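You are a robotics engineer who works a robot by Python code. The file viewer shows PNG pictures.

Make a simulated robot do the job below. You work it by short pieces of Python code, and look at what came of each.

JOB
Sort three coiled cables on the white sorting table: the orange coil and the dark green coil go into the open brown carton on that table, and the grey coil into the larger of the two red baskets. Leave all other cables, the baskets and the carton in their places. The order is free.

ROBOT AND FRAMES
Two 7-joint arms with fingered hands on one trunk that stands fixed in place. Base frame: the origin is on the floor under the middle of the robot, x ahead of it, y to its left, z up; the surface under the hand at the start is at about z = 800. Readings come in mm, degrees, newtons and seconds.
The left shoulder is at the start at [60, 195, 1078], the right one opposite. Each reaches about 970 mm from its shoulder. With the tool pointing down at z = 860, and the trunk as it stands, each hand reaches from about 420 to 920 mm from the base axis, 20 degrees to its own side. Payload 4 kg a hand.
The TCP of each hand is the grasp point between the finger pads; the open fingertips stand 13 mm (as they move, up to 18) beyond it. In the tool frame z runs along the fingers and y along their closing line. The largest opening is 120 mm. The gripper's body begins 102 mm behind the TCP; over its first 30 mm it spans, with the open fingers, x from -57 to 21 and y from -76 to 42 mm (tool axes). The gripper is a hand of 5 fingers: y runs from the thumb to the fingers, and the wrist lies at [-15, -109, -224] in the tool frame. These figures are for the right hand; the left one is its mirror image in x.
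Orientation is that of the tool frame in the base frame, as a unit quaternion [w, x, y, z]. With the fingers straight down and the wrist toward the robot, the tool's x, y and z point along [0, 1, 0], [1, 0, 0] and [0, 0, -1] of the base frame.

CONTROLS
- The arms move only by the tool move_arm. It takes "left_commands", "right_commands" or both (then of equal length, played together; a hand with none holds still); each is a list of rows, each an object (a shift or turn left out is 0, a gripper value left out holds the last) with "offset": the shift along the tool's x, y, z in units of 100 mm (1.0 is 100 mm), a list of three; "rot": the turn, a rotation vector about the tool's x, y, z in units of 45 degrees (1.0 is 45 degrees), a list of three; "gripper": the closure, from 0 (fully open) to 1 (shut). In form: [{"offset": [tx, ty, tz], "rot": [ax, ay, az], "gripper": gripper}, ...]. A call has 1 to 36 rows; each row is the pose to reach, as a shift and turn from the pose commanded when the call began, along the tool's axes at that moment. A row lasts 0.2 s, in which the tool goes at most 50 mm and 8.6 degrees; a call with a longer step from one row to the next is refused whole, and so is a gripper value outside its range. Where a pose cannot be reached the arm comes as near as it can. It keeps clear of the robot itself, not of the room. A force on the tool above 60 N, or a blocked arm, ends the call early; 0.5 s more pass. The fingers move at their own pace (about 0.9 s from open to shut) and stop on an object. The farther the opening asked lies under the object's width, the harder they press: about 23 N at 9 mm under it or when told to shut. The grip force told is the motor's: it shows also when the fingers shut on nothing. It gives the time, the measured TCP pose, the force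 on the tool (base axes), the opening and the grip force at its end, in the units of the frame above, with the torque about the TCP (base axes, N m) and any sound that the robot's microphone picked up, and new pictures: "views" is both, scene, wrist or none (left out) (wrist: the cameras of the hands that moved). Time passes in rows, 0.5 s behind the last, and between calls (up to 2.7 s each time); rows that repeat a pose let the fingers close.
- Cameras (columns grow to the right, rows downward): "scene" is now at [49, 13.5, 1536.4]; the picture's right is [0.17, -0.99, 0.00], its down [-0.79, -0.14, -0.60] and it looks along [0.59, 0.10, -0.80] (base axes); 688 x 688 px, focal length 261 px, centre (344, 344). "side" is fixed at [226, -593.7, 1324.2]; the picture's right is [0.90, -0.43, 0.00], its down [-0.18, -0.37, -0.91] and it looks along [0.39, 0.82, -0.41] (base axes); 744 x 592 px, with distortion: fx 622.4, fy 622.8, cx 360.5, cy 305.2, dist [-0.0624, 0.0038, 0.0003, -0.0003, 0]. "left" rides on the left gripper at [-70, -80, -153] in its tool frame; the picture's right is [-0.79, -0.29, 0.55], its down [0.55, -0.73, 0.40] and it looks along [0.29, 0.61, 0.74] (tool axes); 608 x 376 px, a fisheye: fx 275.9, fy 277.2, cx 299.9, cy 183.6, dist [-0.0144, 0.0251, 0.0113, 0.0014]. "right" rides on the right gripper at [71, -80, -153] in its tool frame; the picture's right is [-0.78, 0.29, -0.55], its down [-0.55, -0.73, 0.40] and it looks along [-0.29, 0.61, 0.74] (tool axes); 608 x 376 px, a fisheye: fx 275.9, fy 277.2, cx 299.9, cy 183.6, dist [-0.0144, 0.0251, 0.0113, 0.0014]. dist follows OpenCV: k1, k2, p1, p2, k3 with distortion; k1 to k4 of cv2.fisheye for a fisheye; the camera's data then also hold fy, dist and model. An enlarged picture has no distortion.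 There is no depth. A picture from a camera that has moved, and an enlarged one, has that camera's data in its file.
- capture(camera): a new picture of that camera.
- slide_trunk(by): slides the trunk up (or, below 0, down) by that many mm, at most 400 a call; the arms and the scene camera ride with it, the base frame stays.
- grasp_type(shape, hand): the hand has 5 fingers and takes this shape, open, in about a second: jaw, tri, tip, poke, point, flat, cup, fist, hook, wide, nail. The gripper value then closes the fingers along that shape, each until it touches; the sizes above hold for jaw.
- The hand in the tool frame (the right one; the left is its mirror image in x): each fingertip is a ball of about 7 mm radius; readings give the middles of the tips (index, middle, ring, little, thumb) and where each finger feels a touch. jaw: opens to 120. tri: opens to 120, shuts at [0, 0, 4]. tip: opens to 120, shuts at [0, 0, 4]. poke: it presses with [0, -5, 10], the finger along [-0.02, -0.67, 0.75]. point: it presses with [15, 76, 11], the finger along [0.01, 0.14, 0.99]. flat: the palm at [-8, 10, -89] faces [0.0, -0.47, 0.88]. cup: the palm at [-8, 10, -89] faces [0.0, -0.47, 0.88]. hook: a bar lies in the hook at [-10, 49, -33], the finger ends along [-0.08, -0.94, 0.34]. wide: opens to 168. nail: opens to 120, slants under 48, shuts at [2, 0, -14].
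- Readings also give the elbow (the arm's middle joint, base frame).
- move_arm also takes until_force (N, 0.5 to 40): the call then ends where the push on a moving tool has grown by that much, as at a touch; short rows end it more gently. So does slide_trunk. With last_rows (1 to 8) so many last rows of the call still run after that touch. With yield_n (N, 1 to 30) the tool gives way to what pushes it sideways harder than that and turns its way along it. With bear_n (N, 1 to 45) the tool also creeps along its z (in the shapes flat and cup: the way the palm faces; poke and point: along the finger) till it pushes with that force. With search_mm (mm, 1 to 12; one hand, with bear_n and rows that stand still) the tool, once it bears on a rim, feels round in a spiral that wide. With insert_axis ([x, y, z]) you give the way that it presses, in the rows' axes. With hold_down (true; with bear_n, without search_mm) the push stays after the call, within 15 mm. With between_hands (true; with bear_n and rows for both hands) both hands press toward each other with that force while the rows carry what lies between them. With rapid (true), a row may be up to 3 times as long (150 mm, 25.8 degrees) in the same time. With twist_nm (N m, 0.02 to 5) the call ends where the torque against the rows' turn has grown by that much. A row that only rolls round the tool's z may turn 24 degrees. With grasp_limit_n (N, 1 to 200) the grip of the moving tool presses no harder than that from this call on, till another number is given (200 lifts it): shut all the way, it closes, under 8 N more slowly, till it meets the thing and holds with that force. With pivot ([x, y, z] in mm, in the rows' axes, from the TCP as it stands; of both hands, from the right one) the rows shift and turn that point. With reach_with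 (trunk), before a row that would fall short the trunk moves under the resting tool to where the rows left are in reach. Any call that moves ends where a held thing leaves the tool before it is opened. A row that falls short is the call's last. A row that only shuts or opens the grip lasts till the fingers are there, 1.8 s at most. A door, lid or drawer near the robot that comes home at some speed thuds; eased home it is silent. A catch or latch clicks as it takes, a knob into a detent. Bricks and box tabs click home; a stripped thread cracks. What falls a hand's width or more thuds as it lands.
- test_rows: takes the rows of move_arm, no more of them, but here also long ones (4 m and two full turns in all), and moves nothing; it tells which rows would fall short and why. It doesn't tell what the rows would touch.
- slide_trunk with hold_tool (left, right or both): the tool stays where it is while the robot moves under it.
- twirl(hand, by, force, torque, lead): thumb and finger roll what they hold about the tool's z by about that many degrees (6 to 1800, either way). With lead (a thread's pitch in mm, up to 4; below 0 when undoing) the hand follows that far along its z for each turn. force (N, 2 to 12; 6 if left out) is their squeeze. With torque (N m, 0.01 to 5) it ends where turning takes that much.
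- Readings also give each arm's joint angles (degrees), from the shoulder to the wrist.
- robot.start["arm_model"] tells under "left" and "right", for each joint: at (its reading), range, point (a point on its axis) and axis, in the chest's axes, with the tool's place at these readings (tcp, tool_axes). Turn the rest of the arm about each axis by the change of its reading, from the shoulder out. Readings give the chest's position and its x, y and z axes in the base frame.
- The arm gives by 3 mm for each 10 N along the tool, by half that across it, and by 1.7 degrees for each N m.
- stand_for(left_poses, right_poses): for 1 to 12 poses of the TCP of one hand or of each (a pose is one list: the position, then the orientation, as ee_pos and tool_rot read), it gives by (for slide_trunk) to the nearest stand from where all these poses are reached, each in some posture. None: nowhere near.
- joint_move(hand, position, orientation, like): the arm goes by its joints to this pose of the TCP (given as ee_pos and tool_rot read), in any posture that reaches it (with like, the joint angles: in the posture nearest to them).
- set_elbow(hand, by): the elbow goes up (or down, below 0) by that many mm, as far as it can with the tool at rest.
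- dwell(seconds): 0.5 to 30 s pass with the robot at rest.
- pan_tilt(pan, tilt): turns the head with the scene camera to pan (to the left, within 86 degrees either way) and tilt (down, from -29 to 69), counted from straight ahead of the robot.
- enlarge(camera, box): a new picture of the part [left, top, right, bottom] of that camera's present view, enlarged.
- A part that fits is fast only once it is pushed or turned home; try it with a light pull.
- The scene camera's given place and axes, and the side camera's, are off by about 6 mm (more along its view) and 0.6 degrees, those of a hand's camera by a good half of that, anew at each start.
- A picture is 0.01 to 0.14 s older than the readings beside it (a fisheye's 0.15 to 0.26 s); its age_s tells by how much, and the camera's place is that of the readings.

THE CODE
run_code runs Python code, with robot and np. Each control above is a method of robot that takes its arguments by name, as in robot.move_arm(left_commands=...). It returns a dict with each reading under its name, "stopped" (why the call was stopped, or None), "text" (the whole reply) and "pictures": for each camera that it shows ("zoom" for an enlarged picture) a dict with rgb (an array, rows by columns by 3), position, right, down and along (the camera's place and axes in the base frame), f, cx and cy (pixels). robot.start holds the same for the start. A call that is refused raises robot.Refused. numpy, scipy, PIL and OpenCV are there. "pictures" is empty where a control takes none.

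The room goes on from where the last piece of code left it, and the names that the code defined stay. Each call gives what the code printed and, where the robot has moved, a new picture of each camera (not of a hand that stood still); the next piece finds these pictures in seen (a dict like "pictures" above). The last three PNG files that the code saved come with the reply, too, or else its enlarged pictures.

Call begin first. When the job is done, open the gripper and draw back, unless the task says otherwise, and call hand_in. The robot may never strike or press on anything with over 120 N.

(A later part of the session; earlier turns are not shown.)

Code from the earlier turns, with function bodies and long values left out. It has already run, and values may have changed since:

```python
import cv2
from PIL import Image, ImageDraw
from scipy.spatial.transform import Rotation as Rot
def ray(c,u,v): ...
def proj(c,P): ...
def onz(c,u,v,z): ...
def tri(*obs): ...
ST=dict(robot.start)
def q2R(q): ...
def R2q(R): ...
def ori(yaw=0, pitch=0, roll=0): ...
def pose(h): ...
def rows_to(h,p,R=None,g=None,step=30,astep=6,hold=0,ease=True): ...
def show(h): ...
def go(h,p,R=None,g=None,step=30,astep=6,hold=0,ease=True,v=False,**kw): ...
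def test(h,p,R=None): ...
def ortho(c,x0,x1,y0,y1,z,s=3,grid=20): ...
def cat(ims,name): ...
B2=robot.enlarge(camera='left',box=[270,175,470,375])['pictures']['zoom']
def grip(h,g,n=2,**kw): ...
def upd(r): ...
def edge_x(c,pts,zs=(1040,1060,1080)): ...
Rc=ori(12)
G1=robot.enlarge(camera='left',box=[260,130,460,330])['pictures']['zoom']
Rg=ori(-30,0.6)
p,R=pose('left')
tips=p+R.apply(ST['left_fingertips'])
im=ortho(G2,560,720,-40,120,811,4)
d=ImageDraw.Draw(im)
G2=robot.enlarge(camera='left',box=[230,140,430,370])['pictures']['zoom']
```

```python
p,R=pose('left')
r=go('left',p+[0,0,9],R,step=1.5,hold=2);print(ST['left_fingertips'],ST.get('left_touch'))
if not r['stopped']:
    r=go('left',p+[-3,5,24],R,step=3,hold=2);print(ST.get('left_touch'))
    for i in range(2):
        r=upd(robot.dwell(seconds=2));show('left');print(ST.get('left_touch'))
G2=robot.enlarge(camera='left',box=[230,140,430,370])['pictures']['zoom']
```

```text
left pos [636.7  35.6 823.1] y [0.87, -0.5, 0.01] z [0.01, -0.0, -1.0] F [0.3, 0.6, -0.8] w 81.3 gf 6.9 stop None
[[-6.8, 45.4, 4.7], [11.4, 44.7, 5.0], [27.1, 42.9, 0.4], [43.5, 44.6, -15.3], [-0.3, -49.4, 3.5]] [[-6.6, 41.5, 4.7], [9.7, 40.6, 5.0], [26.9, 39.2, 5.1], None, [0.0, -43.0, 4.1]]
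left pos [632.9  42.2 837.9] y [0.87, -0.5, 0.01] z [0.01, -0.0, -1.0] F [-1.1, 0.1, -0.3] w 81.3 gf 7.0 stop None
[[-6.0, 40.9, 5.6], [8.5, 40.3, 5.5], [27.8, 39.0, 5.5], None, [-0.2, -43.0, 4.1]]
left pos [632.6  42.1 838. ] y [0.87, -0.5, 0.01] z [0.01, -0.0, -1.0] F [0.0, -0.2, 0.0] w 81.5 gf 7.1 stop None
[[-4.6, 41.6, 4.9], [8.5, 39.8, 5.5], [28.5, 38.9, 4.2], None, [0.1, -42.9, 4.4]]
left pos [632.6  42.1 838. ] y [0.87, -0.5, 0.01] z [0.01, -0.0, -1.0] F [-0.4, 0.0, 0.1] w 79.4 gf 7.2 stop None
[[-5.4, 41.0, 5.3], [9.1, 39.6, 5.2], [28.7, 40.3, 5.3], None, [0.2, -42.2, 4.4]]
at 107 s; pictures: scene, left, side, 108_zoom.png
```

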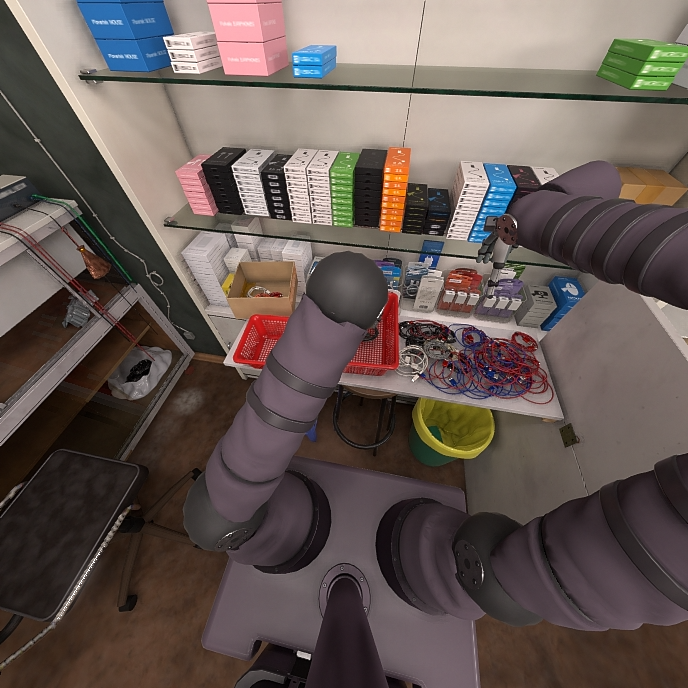

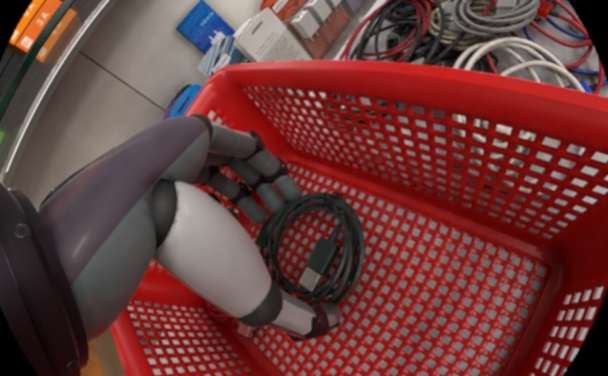

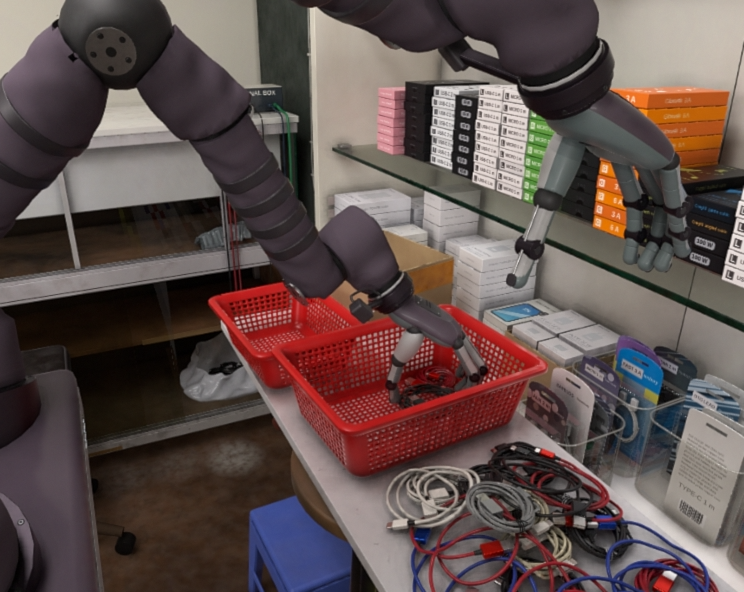

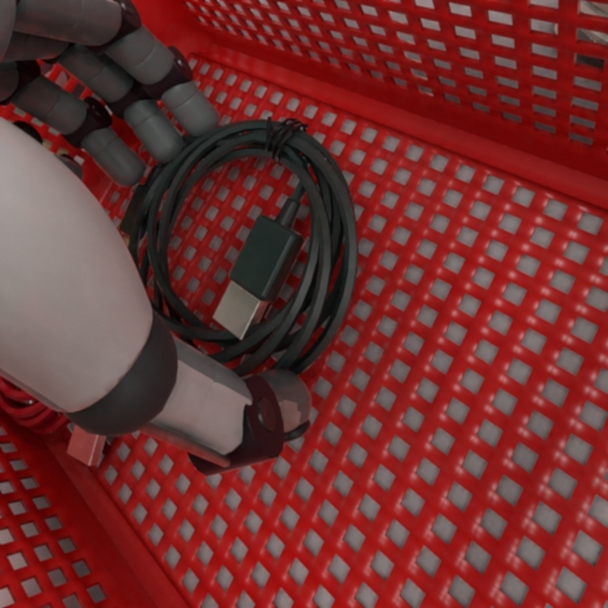

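```python
for i in range(3):
    r=upd(robot.dwell(seconds=3));show('left');print(ST['left_fingertips'],ST.get('left_touch'))
G3=robot.enlarge(camera='left',box=[230,140,430,370])['pictures']['zoom']
Image.fromarray(np.concatenate([G2['rgb'],G3['rgb']],1)).save('s.png')
```

```text
left pos [632.6  42.1 838. ] y [0.87, -0.5, 0.01] z [0.01, -0.0, -1.0] F [0.1, 0.2, -0.4] w 80.2 gf 6.5 stop None
[[-5.7, 46.0, 4.6], [11.5, 45.3, 5.1], [27.1, 42.9, 0.4], [43.5, 44.6, -15.3], [-0.5, -48.2, 3.9]] [[-5.6, 40.8, 5.4], [9.0, 39.7, 5.2], [27.9, 39.2, 4.9], None, [0.0, -43.0, 3.6]]
left pos [632.6  42.1 838. ] y [0.87, -0.5, 0.01] z [0.01, -0.0, -1.0] F [-0.4, -0.4, -0.8] w 81.0 gf 7.0 stop None
[[-6.6, 46.0, 4.4], [12.0, 45.2, 3.6], [27.1, 42.9, 0.4], [43.5, 44.6, -15.3], [0.0, -49.6, 4.2]] [[-4.9, 41.1, 5.4], [9.0, 38.7, 4.5], [28.1, 39.0, 5.2], None, [-0.2, -42.9, 4.6]]
left pos [632.6  42.1 838. ] y [0.87, -0.5, 0.01] z [0.01, -0.0, -1.0] F [-0.3, -0.3, -0.9] w 81.1 gf 7.0 stop None
[[-6.6, 46.0, 4.4], [10.6, 44.9, 4.3], [27.1, 42.9, 0.4], [43.5, 44.6, -15.3], [0.0, -49.6, 4.2]] [[-5.4, 40.8, 4.6], [9.6, 39.5, 5.5], [27.3, 39.0, 6.1], None, [0.0, -42.5, 4.3]]
at 116 s; pictures: scene, side, s.png
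```

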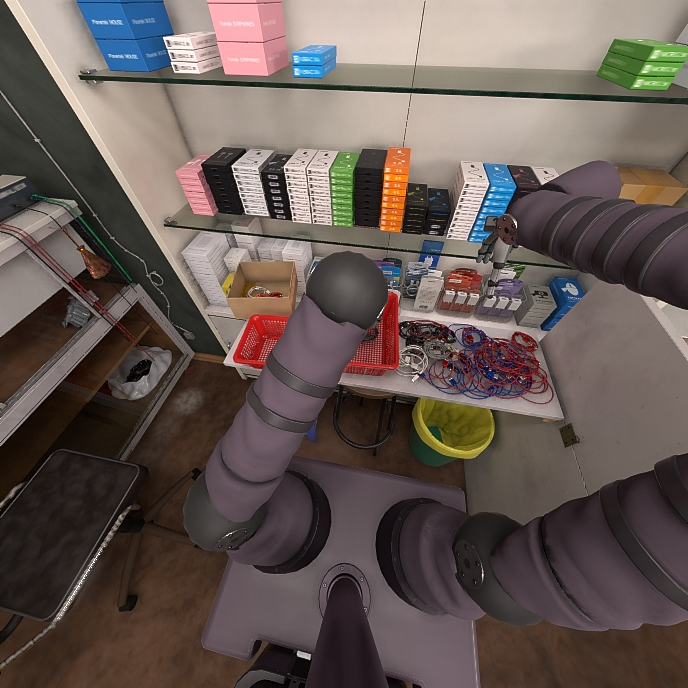

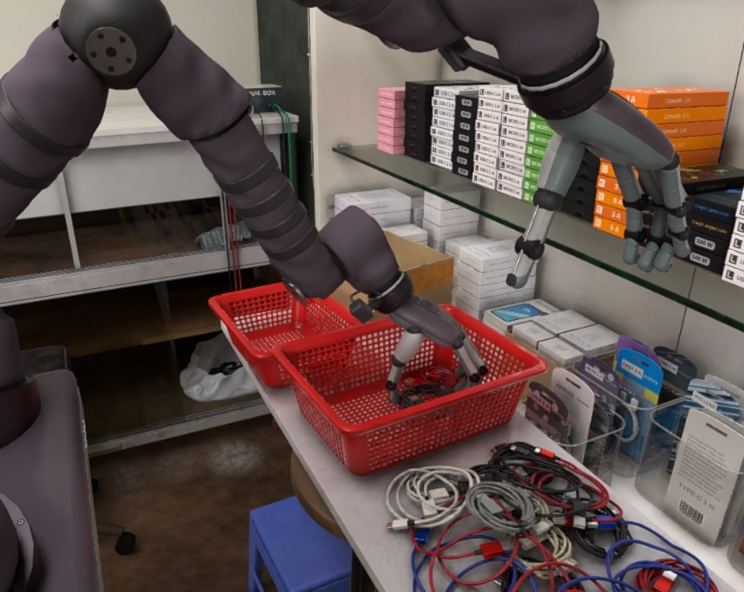

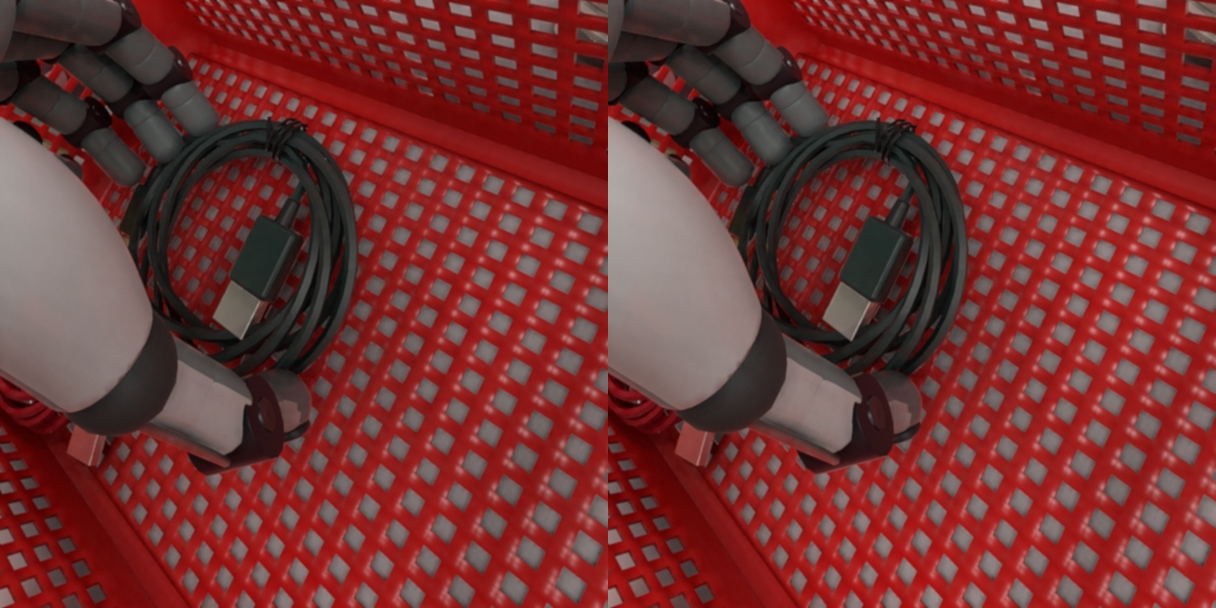

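```python
r=go('left',[620,60,965],ori(-30),step=12)
if not r['stopped']: r=go('left',[620,250,970],ori(-8),step=15,astep=4)
if not r['stopped']: r=go('left',[670,415,965],Rc,step=15,astep=4,hold=1)
if not r['stopped']: r=go('left',[700,420,945],Rc,step=10,until_force=4)
if not r['stopped']: r=go('left',[728,424,936],Rc,step=10,until_force=4)
if not r['stopped']: r=go('left',[738,424,880],Rc,step=10,until_force=3,hold=1)
print(ST.get('left_touch'),ST['left_joint angles'])
E=robot.enlarge(camera='left',box=[200,100,470,370])['pictures']['zoom']
E2=robot.enlarge(camera='side',box=[240,130,480,320])['pictures']['zoom']
```

```text
left pos [619.7  61.6 965.3] y [0.86, -0.5, 0.0] z [0.0, -0.0, -1.0] F [0.5, 0.3, -1.2] w 81.1 gf 7.4 stop None
left pos [619.2 249.8 970.4] y [0.99, -0.14, -0.0] z [-0.0, 0.0, -1.0] F [-0.7, 0.4, -0.9] w 81.1 gf 6.6 stop None
left pos [670.8 416.  965.5] y [0.98, 0.21, -0.0] z [0.0, -0.0, -1.0] F [-0.7, 0.0, 0.1] w 81.1 gf 7.1 stop None
left pos [699.9 418.7 945.2] y [0.98, 0.21, -0.0] z [0.0, -0.0, -1.0] F [-0.7, -0.4, 0.1] w 81.1 gf 6.9 stop None
left pos [726.4 423.5 934.1] y [0.98, 0.2, 0.0] z [0.0, 0.01, -1.0] F [0.0, -0.5, 0.2] w 81.1 gf 6.5 stop None
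left pos [739.7 424.5 880.8] y [0.98, 0.2, -0.0] z [-0.0, -0.0, -1.0] F [-0.1, 0.5, 0.3] w 81.1 gf 7.5 stop None
[[-6.3, 41.3, 4.5], [9.5, 40.1, 4.8], None, None, [0.4, -43.2, 4.0]] [-14.5, 56.3, -61.3, 86.9, -95.2, -29.9, 105.9]
at 133 s; pictures: scene, left, side, 121_zoom.png, 122_zoom.png
```

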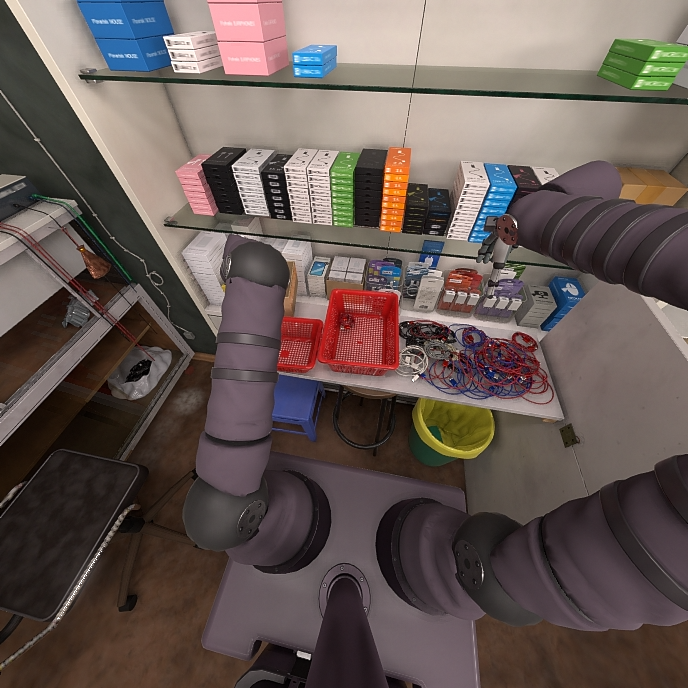

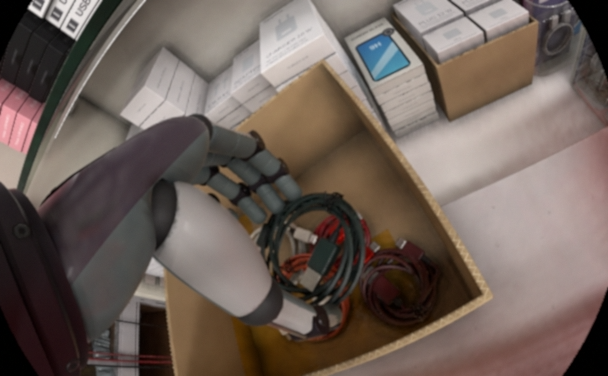

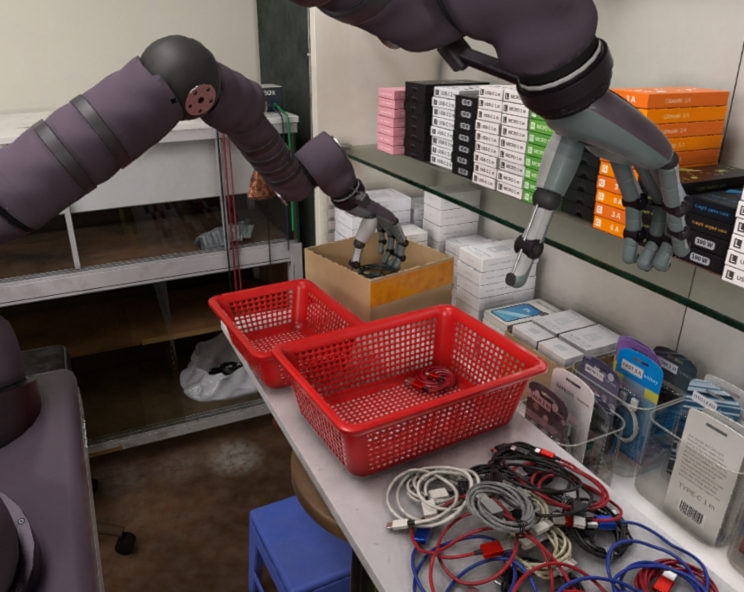

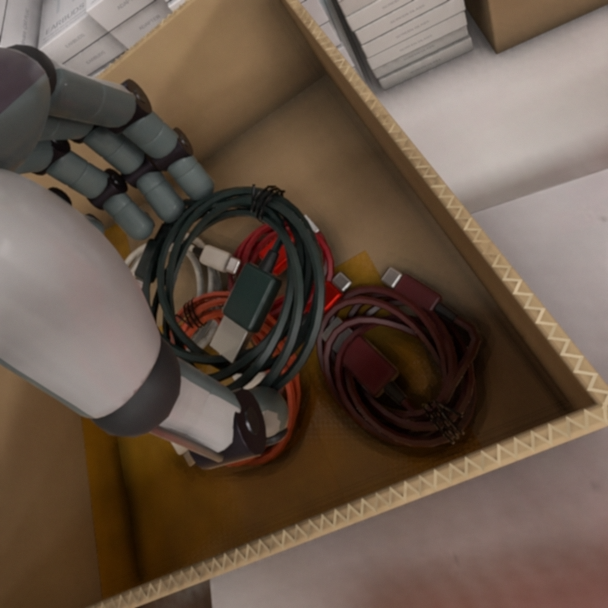

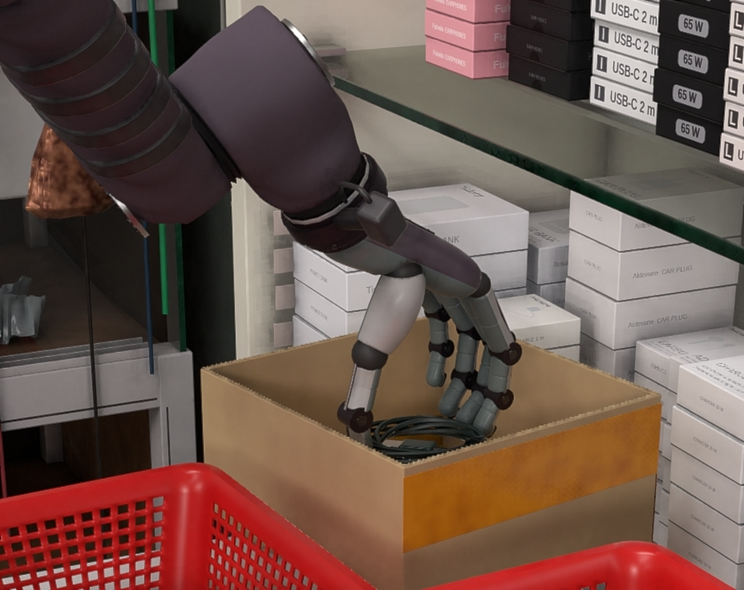

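```python
r=go('left',[757,419,858],Rc,step=6,until_force=3)
if not r['stopped']: r=go('left',[757,419,828],Rc,step=2,ease=False,until_force=1.5)
print(ST.get('left_touch'))
r=grip('left',0.22,4);show('left');print(ST.get('left_touch'))
p,R=pose('left')
r=go('left',[p[0],p[1],875],Rc,step=8,until_force=4)
r=go('left',[728,424,935],Rc,step=10,until_force=4)
E=robot.enlarge(camera='left',box=[200,100,470,370])['pictures']['zoom']
```

```text
left pos [757.8 419.4 858.4] y [0.98, 0.21, 0.0] z [0.0, -0.0, -1.0] F [0.1, -0.7, 0.8] w 81.1 gf 7.2 stop None
left pos [757.1 417.1 840.7] y [0.98, 0.21, 0.0] z [0.0, -0.0, -1.0] F [-0.2, -0.1, 1.4] w 81.6 gf 7.0 stop stopped in row 12 (left hand): the force on the tool changed by as much as was asked; the commanded pose now lies on the row's line, as far along as the tool got
[[-5.1, 41.0, 6.5], [8.6, 39.6, 4.8], [27.1, 39.1, 3.4], None, [0.2, -42.8, 4.3]]
left pos [757.2 417.2 840.5] y [0.98, 0.21, 0.0] z [0.0, -0.0, -1.0] F [-0.1, -0.1, -0.4] w 94.9 gf 0.2 stop None
None
left pos [756.  418.9 873.7] y [0.98, 0.21, -0.0] z [-0.0, 0.01, -1.0] F [-0.3, 0.8, 0.6] w 94.9 gf 0.0 stop None
left pos [729.1 423.8 936.5] y [0.98, 0.21, -0.0] z [-0.0, -0.01, -1.0] F [0.7, 0.3, -0.2] w 94.9 gf 0.0 stop None
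at 145 s; pictures: scene, left, side, 129_zoom.png
```

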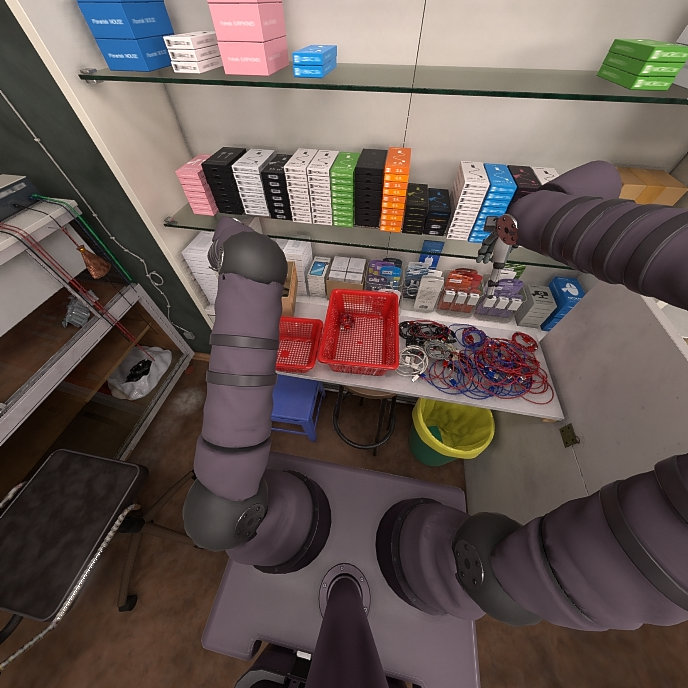

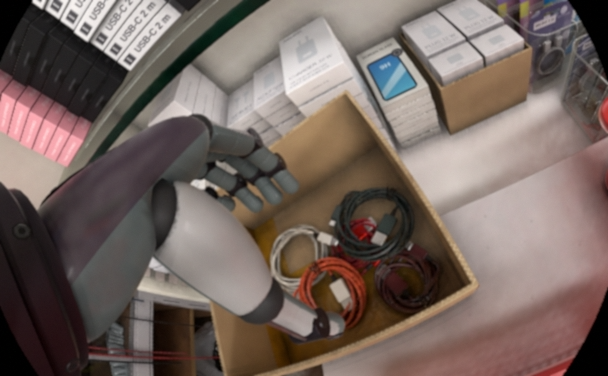

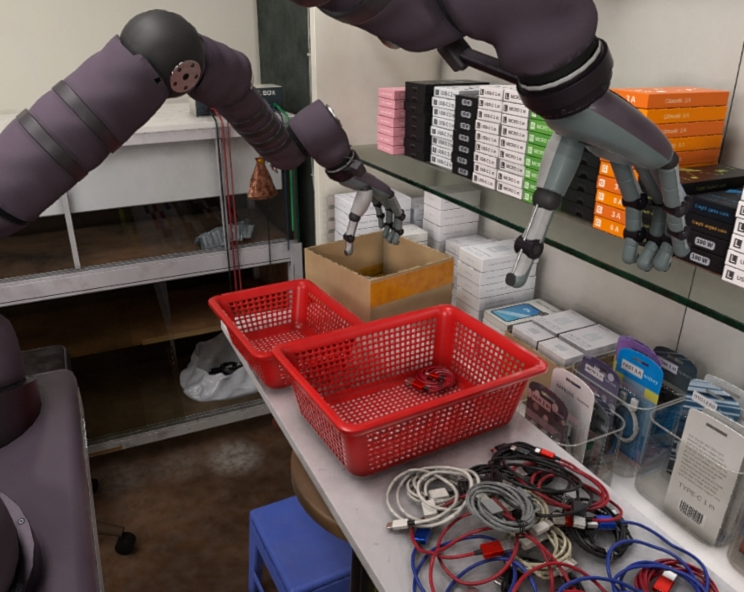

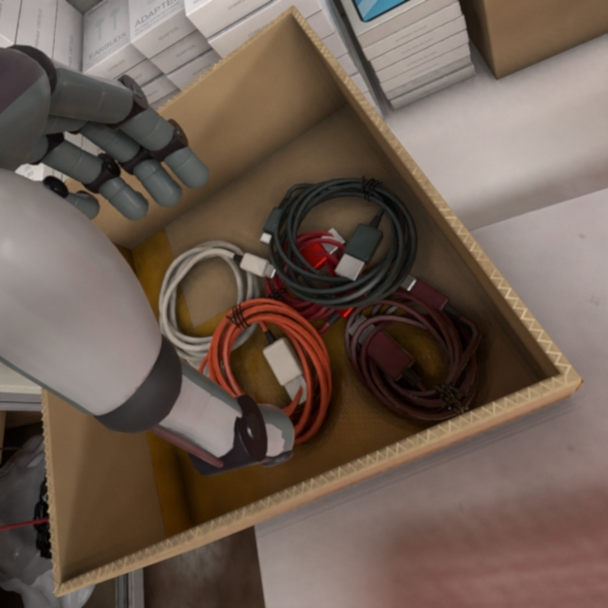

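```python
r=go('left',[660,424,985],Rc,step=20)
r=go('left',[570,420,1100],ori(0),step=30,g=0.0)
def zoomat(cam,P,half):
    c=robot.capture(camera=cam)['pictures'][cam]
    u,v=proj(c,P)[0];H,W=c['rgb'].shape[:2]
    u=min(max(u,half),W-half);v=min(max(v,half),H-half)
    return robot.enlarge(camera=cam,box=[int(u-half),int(v-half),int(u+half),int(v+half)])['pictures']['zoom']
PG=np.array([578,-195,850.])
V=[]
for p,yaw in [([560,-260,960],0),([610,-200,960],0),([575,-215,960],60)]:
    r=go('right',p,ori(yaw),step=25,hold=3)
    upd(robot.dwell(seconds=0.5))
    V.append(zoomat('right',PG,75))
for i,c in enumerate(V): Image.fromarray(c['rgb']).save(f'v{i}.png')
print(ST['right_joint angles'],ST['right_elbow'])
```

```text
left pos [660.8 422.4 986.2] y [0.98, 0.21, -0.0] z [-0.0, 0.0, -1.0] F [0.1, 0.3, -1.1] w 95.2 gf 0.0 stop None
left pos [ 567.7  420.9 1098. ] y [1.0, -0.0, 0.01] z [0.01, 0.0, -1.0] F [-0.4, -1.0, 0.1] w 111.3 gf 0.1 stop None
right pos [ 557.9 -260.2  961.3] y [1.0, -0.0, -0.0] z [-0.0, -0.0, -1.0] F [-1.1, 0.4, 0.2] w 119.8 gf 0.0 stop None
right pos [ 611.3 -199.9  960.8] y [1.0, -0.0, -0.0] z [-0.0, -0.0, -1.0] F [1.2, -0.4, -0.2] w 119.8 gf 0.0 stop None
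right pos [ 575.3 -215.7  958.9] y [0.5, 0.86, 0.0] z [0.0, 0.0, -1.0] F [0.0, 0.0, 0.3] w 119.8 gf 0.1 stop None
[51.1, 29.6, 61.5, 108.6, -22.9, 38.5, -44.9] [205.9, -416.4, 1315.1]
at 164 s; pictures: scene, right, left, side, v0.png, v1.png, v2.png
```

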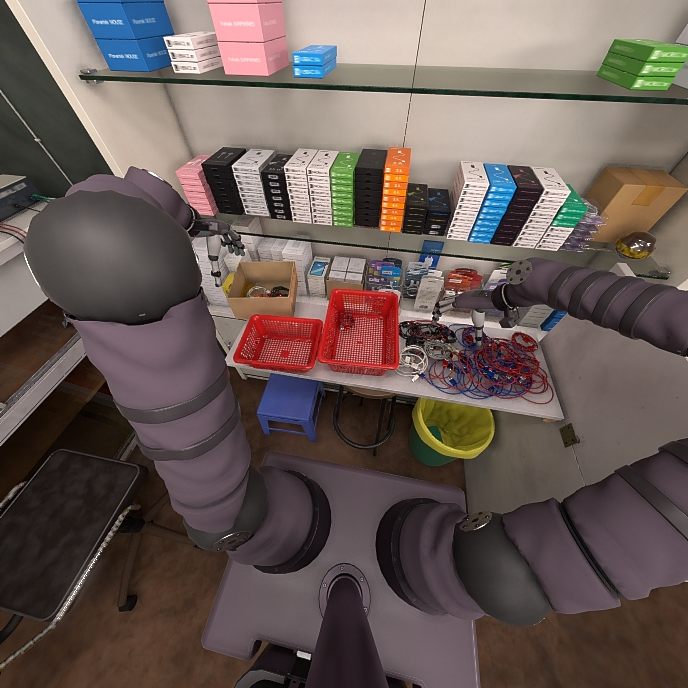

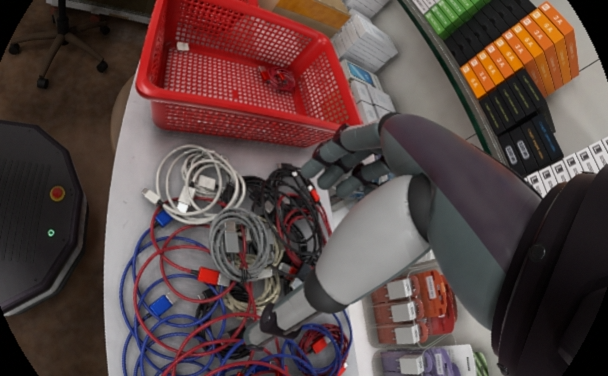

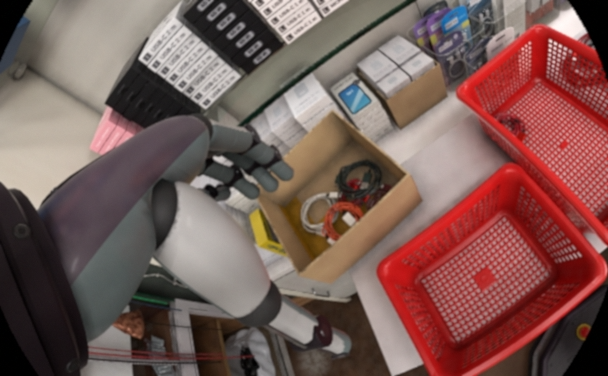

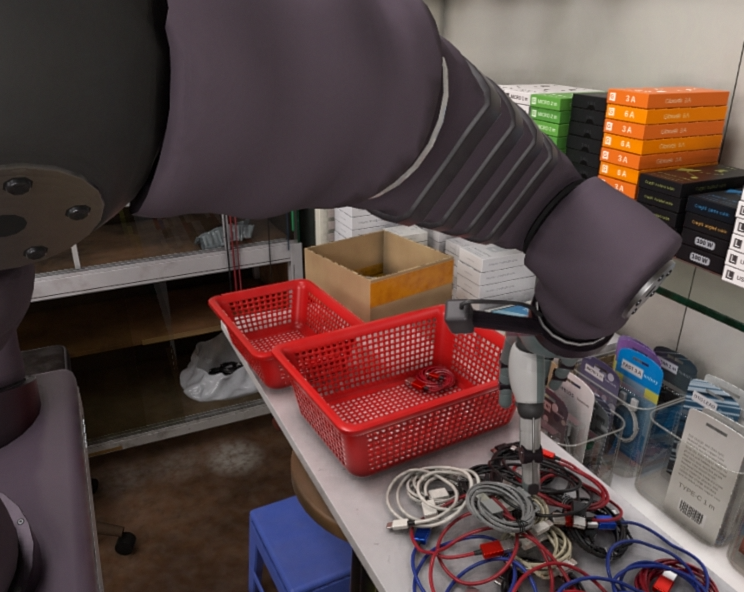

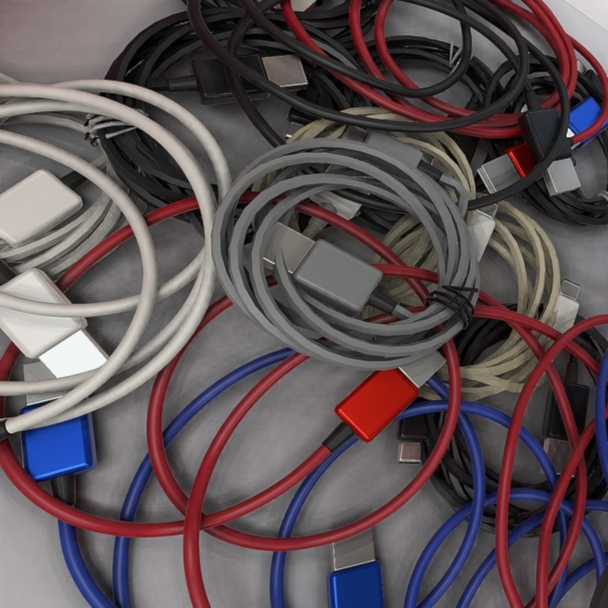

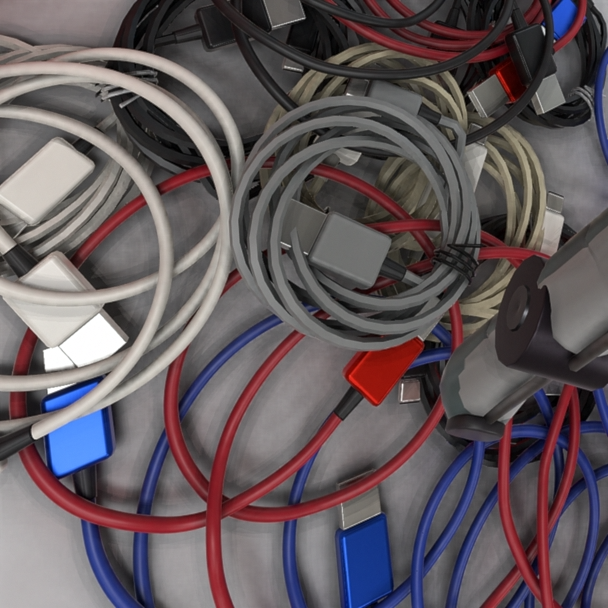

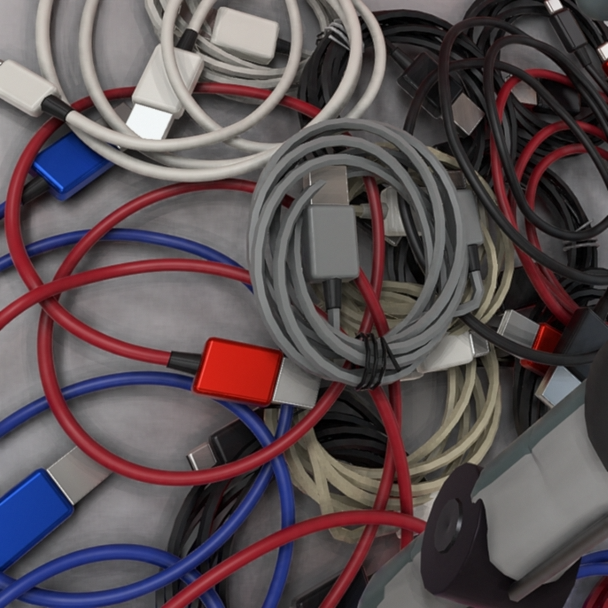

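```python
from scipy.optimize import least_squares
pts={'gusb':[(337,277),(350,250),(332,242)],'tie':[(455,302),(458,260),(376,360)],'redj':[(350,426),(357,392),(197,364)],
'blue1':[(58,443),(79,428),(70,163)],'blue2':[(356,565),(362,523),(62,485)],'small':[(410,451),(410,391),(200,459)],
'blk':[(284,72),(285,8),(464,116)],'red2':[(497,172),(489,95),(520,328)],'wplug':[(37,207),(43,182),(245,35)],'wusb':[(73,355),(93,345),(150,120)],'gsmall':[(393,155),(395,98),(466,218)]}
for k,o in pts.items(): print(k,*tri(*[(c,*uv) for c,uv in zip(V,o)]))
sift=cv2.SIFT_create(contrastThreshold=0.02)
F=[sift.detectAndCompute(cv2.cvtColor(c['rgb'],cv2.COLOR_RGB2GRAY),None) for c in V]
M=[]
for i,j in [(0,1),(0,2),(1,2)]:
    ms=cv2.BFMatcher().knnMatch(F[i][1],F[j][1],k=2);n=0
    for a,b in ms:
        if a.distance<0.75*b.distance:
            pa=F[i][0][a.queryIdx].pt;pb=F[j][0][a.trainIdx].pt
            P,e=tri((V[i],*pa),(V[j],*pb))
            if e.max()<4 and 780<P[2]<890: M.append((i,pa,j,pb,e.max()));n+=1
    print(i,j,n,np.median([m[4] for m in M[-n:]]))
print([c['position'] for c in V],[c['f'] for c in V])
```

```text
gusb [ 572.4 -189.7  856.6] [0.9 1.2 0.9]
tie [ 583.2 -222.9  857. ] [0.7 0.7 0.7]
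redj [ 542.3 -217.4  832.8] [1.1 0.9 1.5]
blue1 [ 510.5 -153.9  808.4] [0.8 1.5 1.4]
blue2 [ 512.9 -242.8  812.6] [0.5 0.7 0.8]
small [ 548.7 -241.1  811.4] [1.1 1.3 1.7]
blk [ 638.  -135.9  824.4] [1.2 1.7 1.3]
red2 [ 641.8 -215.1  839.3] [1.1 1.4 0.7]
wplug [ 561.4 -107.2  812.8] [1.2 0.3 1.5]
wusb [ 529.3 -144.1  823.4] [0.8 1.1 1.1]
gsmall [ 619.7 -181.7  850.6] [0.6 1.6 1. ]
0 1 85 0.7059494788226521
0 2 105 0.6684952803765346
1 2 15 1.0713395546043416
[array([ 479.8, -187.8, 1114.9]), array([ 532.1, -129.4, 1114.1]), array([ 473.6, -248.3, 1112.1])] [840.1, 778.5, 927.4]
at 164 s; pictures: none, as the robot has not moved
```

```python
def corr(c,x,Rt):
    # x: shift (tool axes, mm) and turn (tool axes, deg) of the mount
    c=dict(c);dR=Rot.from_rotvec(np.radians(Rt.apply(x[3:6])))
    c['position']=np.array(c['position'])+Rt.apply(x[:3])
    for k in('right','down','along'): c[k]=dR.apply(c[k])
    return c
RT=[ori(0),ori(0),ori(60)]
def res(x):
    C=[corr(c,x,R) for c,R in zip(V,RT)];o=[]
    for i,pa,j,pb,_ in M:
        o1,d1=ray(C[i],*pa);o2,d2=ray(C[j],*pb);n=np.cross(d1,d2);o.append((o2-o1)@n/np.linalg.norm(n)/1.0/3)
    return np.concatenate([o,x[:3]/2.5,x[3:]/0.3])
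s=least_squares(res,np.zeros(6),loss='soft_l1',f_scale=1);XR=s.x;print(np.round(XR,2).tolist(),np.median(abs(res(XR)[:-6]))*3)
VC=[corr(c,XR,R) for c,R in zip(V,RT)]
for k,o in pts.items(): print(k,*tri(*[(c,*uv) for c,uv in zip(VC,o)]))
cat([ortho(c,510,650,-265,-125,852,3.6,grid=10) for c in VC],'o.png')
T=robot.enlarge(camera='right',box=[220,120,420,370])['pictures']['zoom']
p,R=pose('right');tips=p+R.apply(ST['right_fingertips'])
im=Image.fromarray(T['rgb']);d=ImageDraw.Draw(im)
for c,col in((T,(0,255,0)),(corr(T,XR,R),(255,255,0))):
    for t in tips:
        u,v=proj(c,t)[0];rr=7*c['f']/((t-c['position'])@c['along']);d.ellipse([u-rr,v-rr,u+rr,v+rr],outline=col)
im.save('t.png')
```

```text
[-0.95, 0.15, -0.0, -0.04, -0.04, 0.73] 0.4348427734528189
gusb [ 572.4 -191.6  858.4] [0.5 0.3 0.3]
tie [ 582.7 -224.6  859. ] [0.2 0.3 0.4]
redj [ 542.2 -218.7  835. ] [0.5 0.1 0.4]
blue1 [ 511.5 -155.2  810.7] [0.3 0.5 0.2]
blue2 [ 512.7 -243.5  815.2] [0.1 0.2 0.3]
small [ 548.3 -242.2  813.9] [0.5 0.3 0.5]
blk [ 638.5 -138.9  826.3] [0.8 0.7 0.3]
red2 [ 641.1 -217.7  841.3] [0.9 0.5 0.4]
wplug [ 562.6 -109.5  815. ] [1.  0.7 0.3]
wusb [ 530.3 -145.7  825.6] [0.3 0.2 0.1]
gsmall [ 619.5 -184.2  852.4] [0.8 0.7 0.3]
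at 166 s; pictures: o.png, t.png
```

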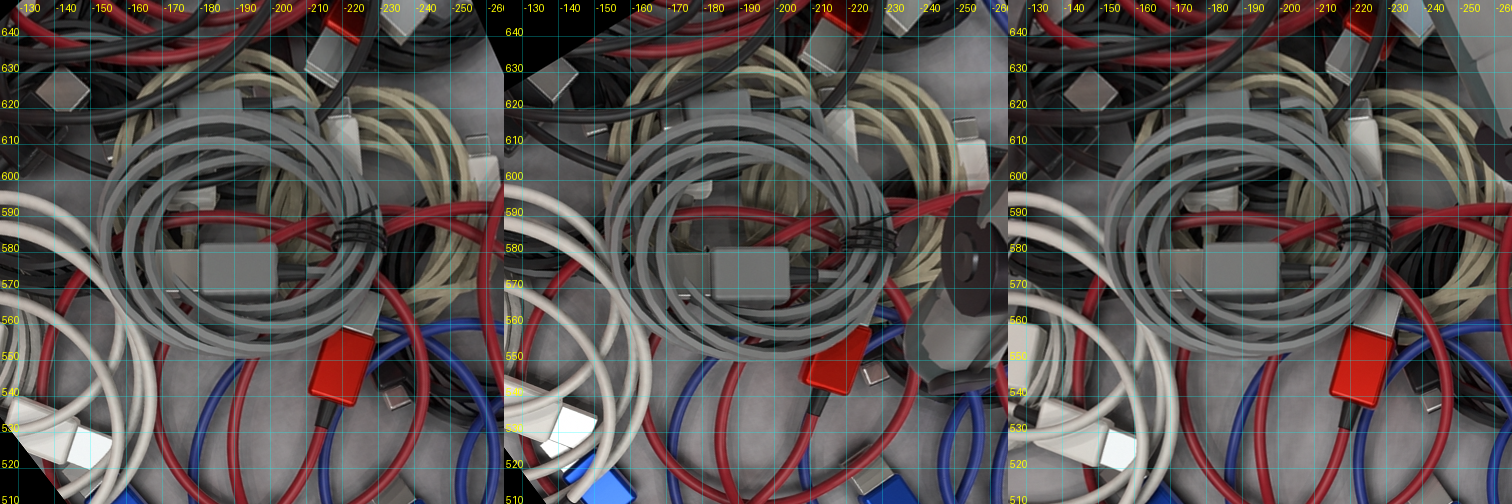

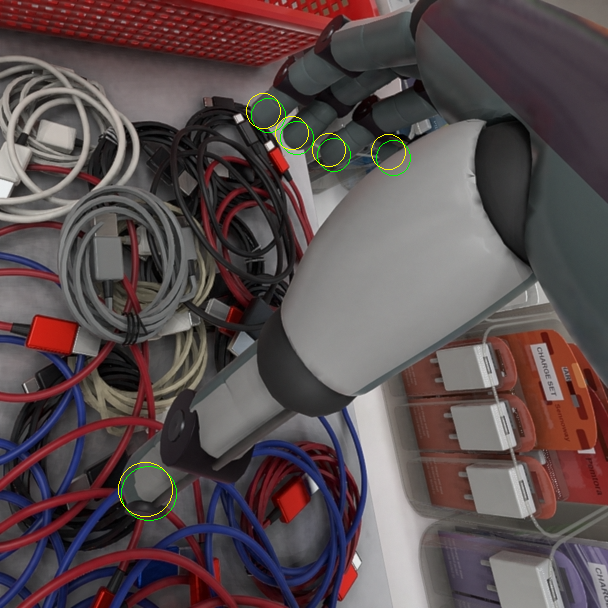

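```python
from scipy.ndimage import uniform_filter, median_filter
import matplotlib
matplotlib.use('Agg')
import matplotlib.pyplot as plt
def hmap(C,x0,x1,y0,y1,zs,s=3,win=9):
    cost=[];cols=[]
    for z in zs:
        I=[np.asarray(ortho(c,x0,x1,y0,y1,z,s,grid=0),float) for c in C]
        I=[i/ i.mean()*100 for i in I]
        m=np.mean(I,0);v=np.mean([np.abs(i-m).sum(2) for i in I],0)
        g=[cv2.Sobel(i.mean(2),cv2.CV_64F,1,0)+1j*cv2.Sobel(i.mean(2),cv2.CV_64F,0,1) for i in I];gm=np.mean(g,0)
        vg=np.mean([abs(a-gm) for a in g],0)
        cost.append(uniform_filter(v+0.5*vg,win)/(uniform_filter(abs(gm),win)+25));cols.append(m)
    cost=np.array(cost);k=cost.argmin(0)
    return np.array(zs)[k],cost.min(0),np.take_along_axis(np.array(cols),k[None,...,None],0)[0]
Hh,Cc,Col=hmap(VC,525,650,-255,-130,np.arange(800,872,1.))
fig,ax=plt.subplots(1,2,figsize=(17,8.5))
ex=[-130,-255,525,650]
ax[0].imshow(np.clip(Col/230,0,1),extent=ex)
im=ax[1].imshow(np.where(Cc<0.55,median_filter(Hh,5),np.nan),extent=ex,cmap='turbo',vmin=820,vmax=868);plt.colorbar(im)
plt.tight_layout();plt.savefig('h.png',dpi=85);plt.close()
```

```text
Traceback (most recent call last):
  File "code31", line 2, in <module>
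    import matplotlib
ModuleNotFoundError: No module named 'matplotlib'
at 166 s; pictures: none, as the robot has not moved
```

```python
def hmap(C,x0,x1,y0,y1,zs,s=3,win=9):
    cost=[];cols=[]
    for z in zs:
        I=[np.asarray(ortho(c,x0,x1,y0,y1,z,s,grid=0),float) for c in C]
        I=[i/ i.mean()*100 for i in I]
        m=np.mean(I,0);v=np.mean([np.abs(i-m).sum(2) for i in I],0)
        g=[cv2.Sobel(i.mean(2),cv2.CV_64F,1,0)+1j*cv2.Sobel(i.mean(2),cv2.CV_64F,0,1) for i in I];gm=np.mean(g,0)
        vg=np.mean([abs(a-gm) for a in g],0)
        cost.append(uniform_filter(v+0.5*vg,win)/(uniform_filter(abs(gm),win)+25));cols.append(m)
    cost=np.array(cost);k=cost.argmin(0)
    return np.array(zs)[k],cost.min(0),np.take_along_axis(np.array(cols),k[None,...,None],0)[0]
Hh,Cc,Col=hmap(VC,525,650,-255,-130,np.arange(800,872,1.))
Hm=median_filter(Hh,5)
a=Image.fromarray(np.clip(Col*1.1,0,255).astype(np.uint8)).resize((750,750),Image.BICUBIC)
cm=cv2.applyColorMap(np.clip((Hm-820)/48*255,0,255).astype(np.uint8),cv2.COLORMAP_TURBO)[...,::-1].copy();cm[Cc>0.7]=0
b=Image.fromarray(cm).resize((750,750),Image.NEAREST);d=ImageDraw.Draw(b);da=ImageDraw.Draw(a)
for x in range(530,650,6):
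    for y in range(-250,-130,6):
        i,j=int((650-x)*3),int((-130-y)*3)
        if Cc[i,j]<0.7: d.text((j*2-6,i*2-5),'%d'%(Hm[i,j]-800),fill=(255,255,255) if Hm[i,j]<830 else (0,0,0))
for x in range(530,650,10): da.text((2,(650-x)*6-5),str(x),fill=(255,255,0))
for y in range(-250,-130,10): da.text(((-130-y)*6-10,2),str(y),fill=(255,255,0))
cat([a,b],'h.png')
```

```text
at 166 s; pictures: h.png
```

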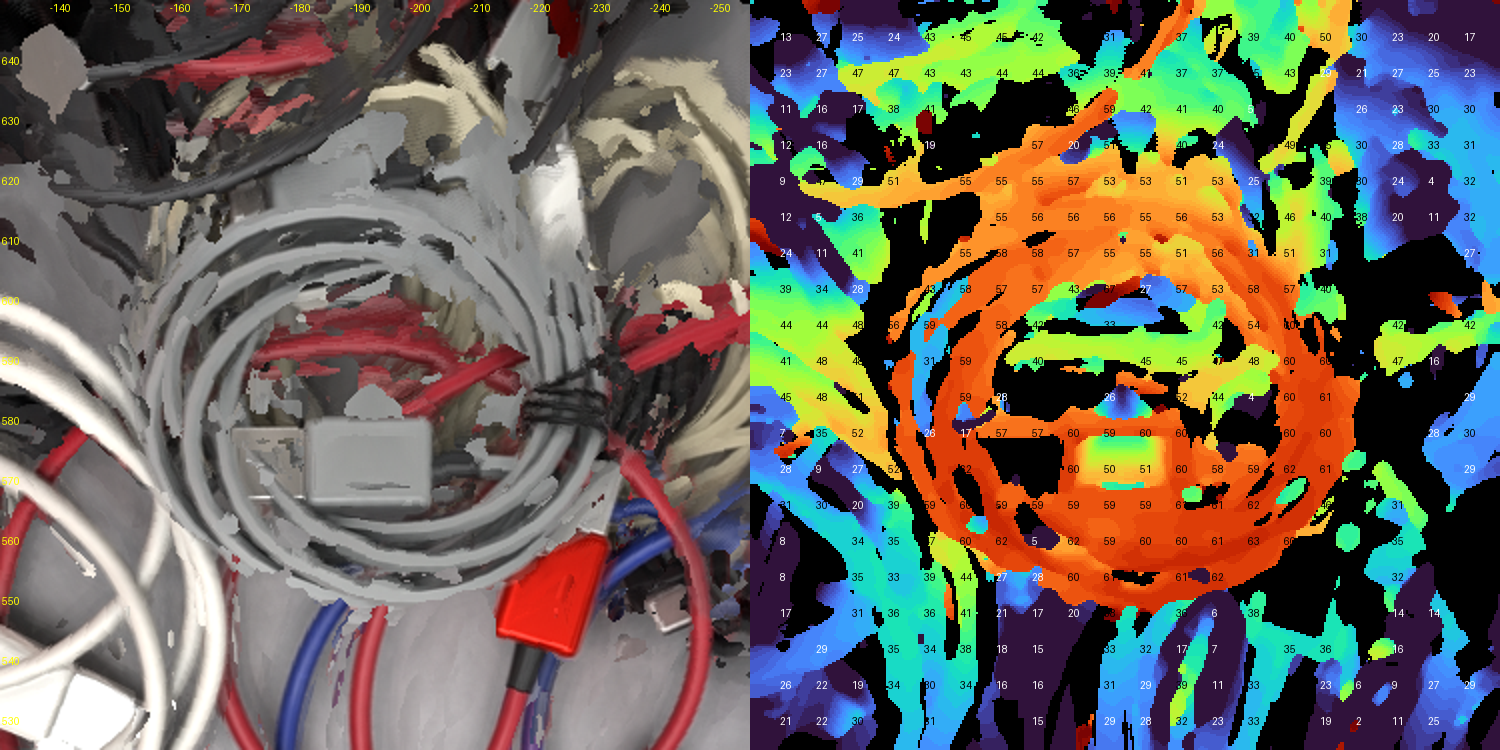

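```python
r=go('right',[566,-187,940],ori(0),step=25,hold=1)
r=upd(robot.grasp_type(shape='tri',hand='right'));print(ST['right_fingertips'])
for g in (0.5,0.68,0.75):
    grip('right',g,3);print(g,ST['right_gripper_width'],ST['right_fingertips'])
grip('right',0.68,3);print(ST['right_gripper_width'],ST['right_fingertips'])
T=robot.enlarge(camera='right',box=[190,110,420,340])['pictures']['zoom']
T2=robot.enlarge(camera='side',box=[400,340,660,560])['pictures']['zoom']
print(ST['right_elbow'])
```

```text
right pos [ 565.6 -186.1  940.4] y [1.0, 0.0, 0.0] z [0.0, 0.01, -1.0] F [0.0, 0.2, 0.9] w 119.8 gf 0.1 stop None
[[9.4, 68.0, 5.5], [-8.8, 66.6, 4.9], [-23.4, -10.8, -59.7], [-38.0, -13.5, -65.7], [0.2, -67.2, 1.1]]
0.5 59.3 [[7.9, 37.1, 4.7], [-9.5, 37.5, 5.3], [-24.2, -10.3, -66.0], [-37.2, -11.1, -72.9], [0.0, -37.5, 4.2]]
0.68 37.7 [[7.9, 25.3, 4.5], [-9.8, 27.8, 4.0], [-24.2, -10.3, -66.0], [-37.2, -11.1, -72.9], [0.7, -26.7, 4.4]]
0.75 30.5 [[8.9, 21.2, 4.6], [-9.3, 21.4, 5.3], [-24.2, -10.3, -66.0], [-37.2, -11.1, -72.9], [0.3, -23.7, 3.4]]
37.4 [[8.0, 25.3, 4.9], [-9.4, 27.2, 4.6], [-24.2, -10.3, -66.0], [-37.2, -11.1, -72.9], [-0.2, -26.5, 3.1]]
[182.8, -311.5, 1391.0]
at 181 s; pictures: scene, right, side, 153_zoom.png, 154_zoom.png
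```

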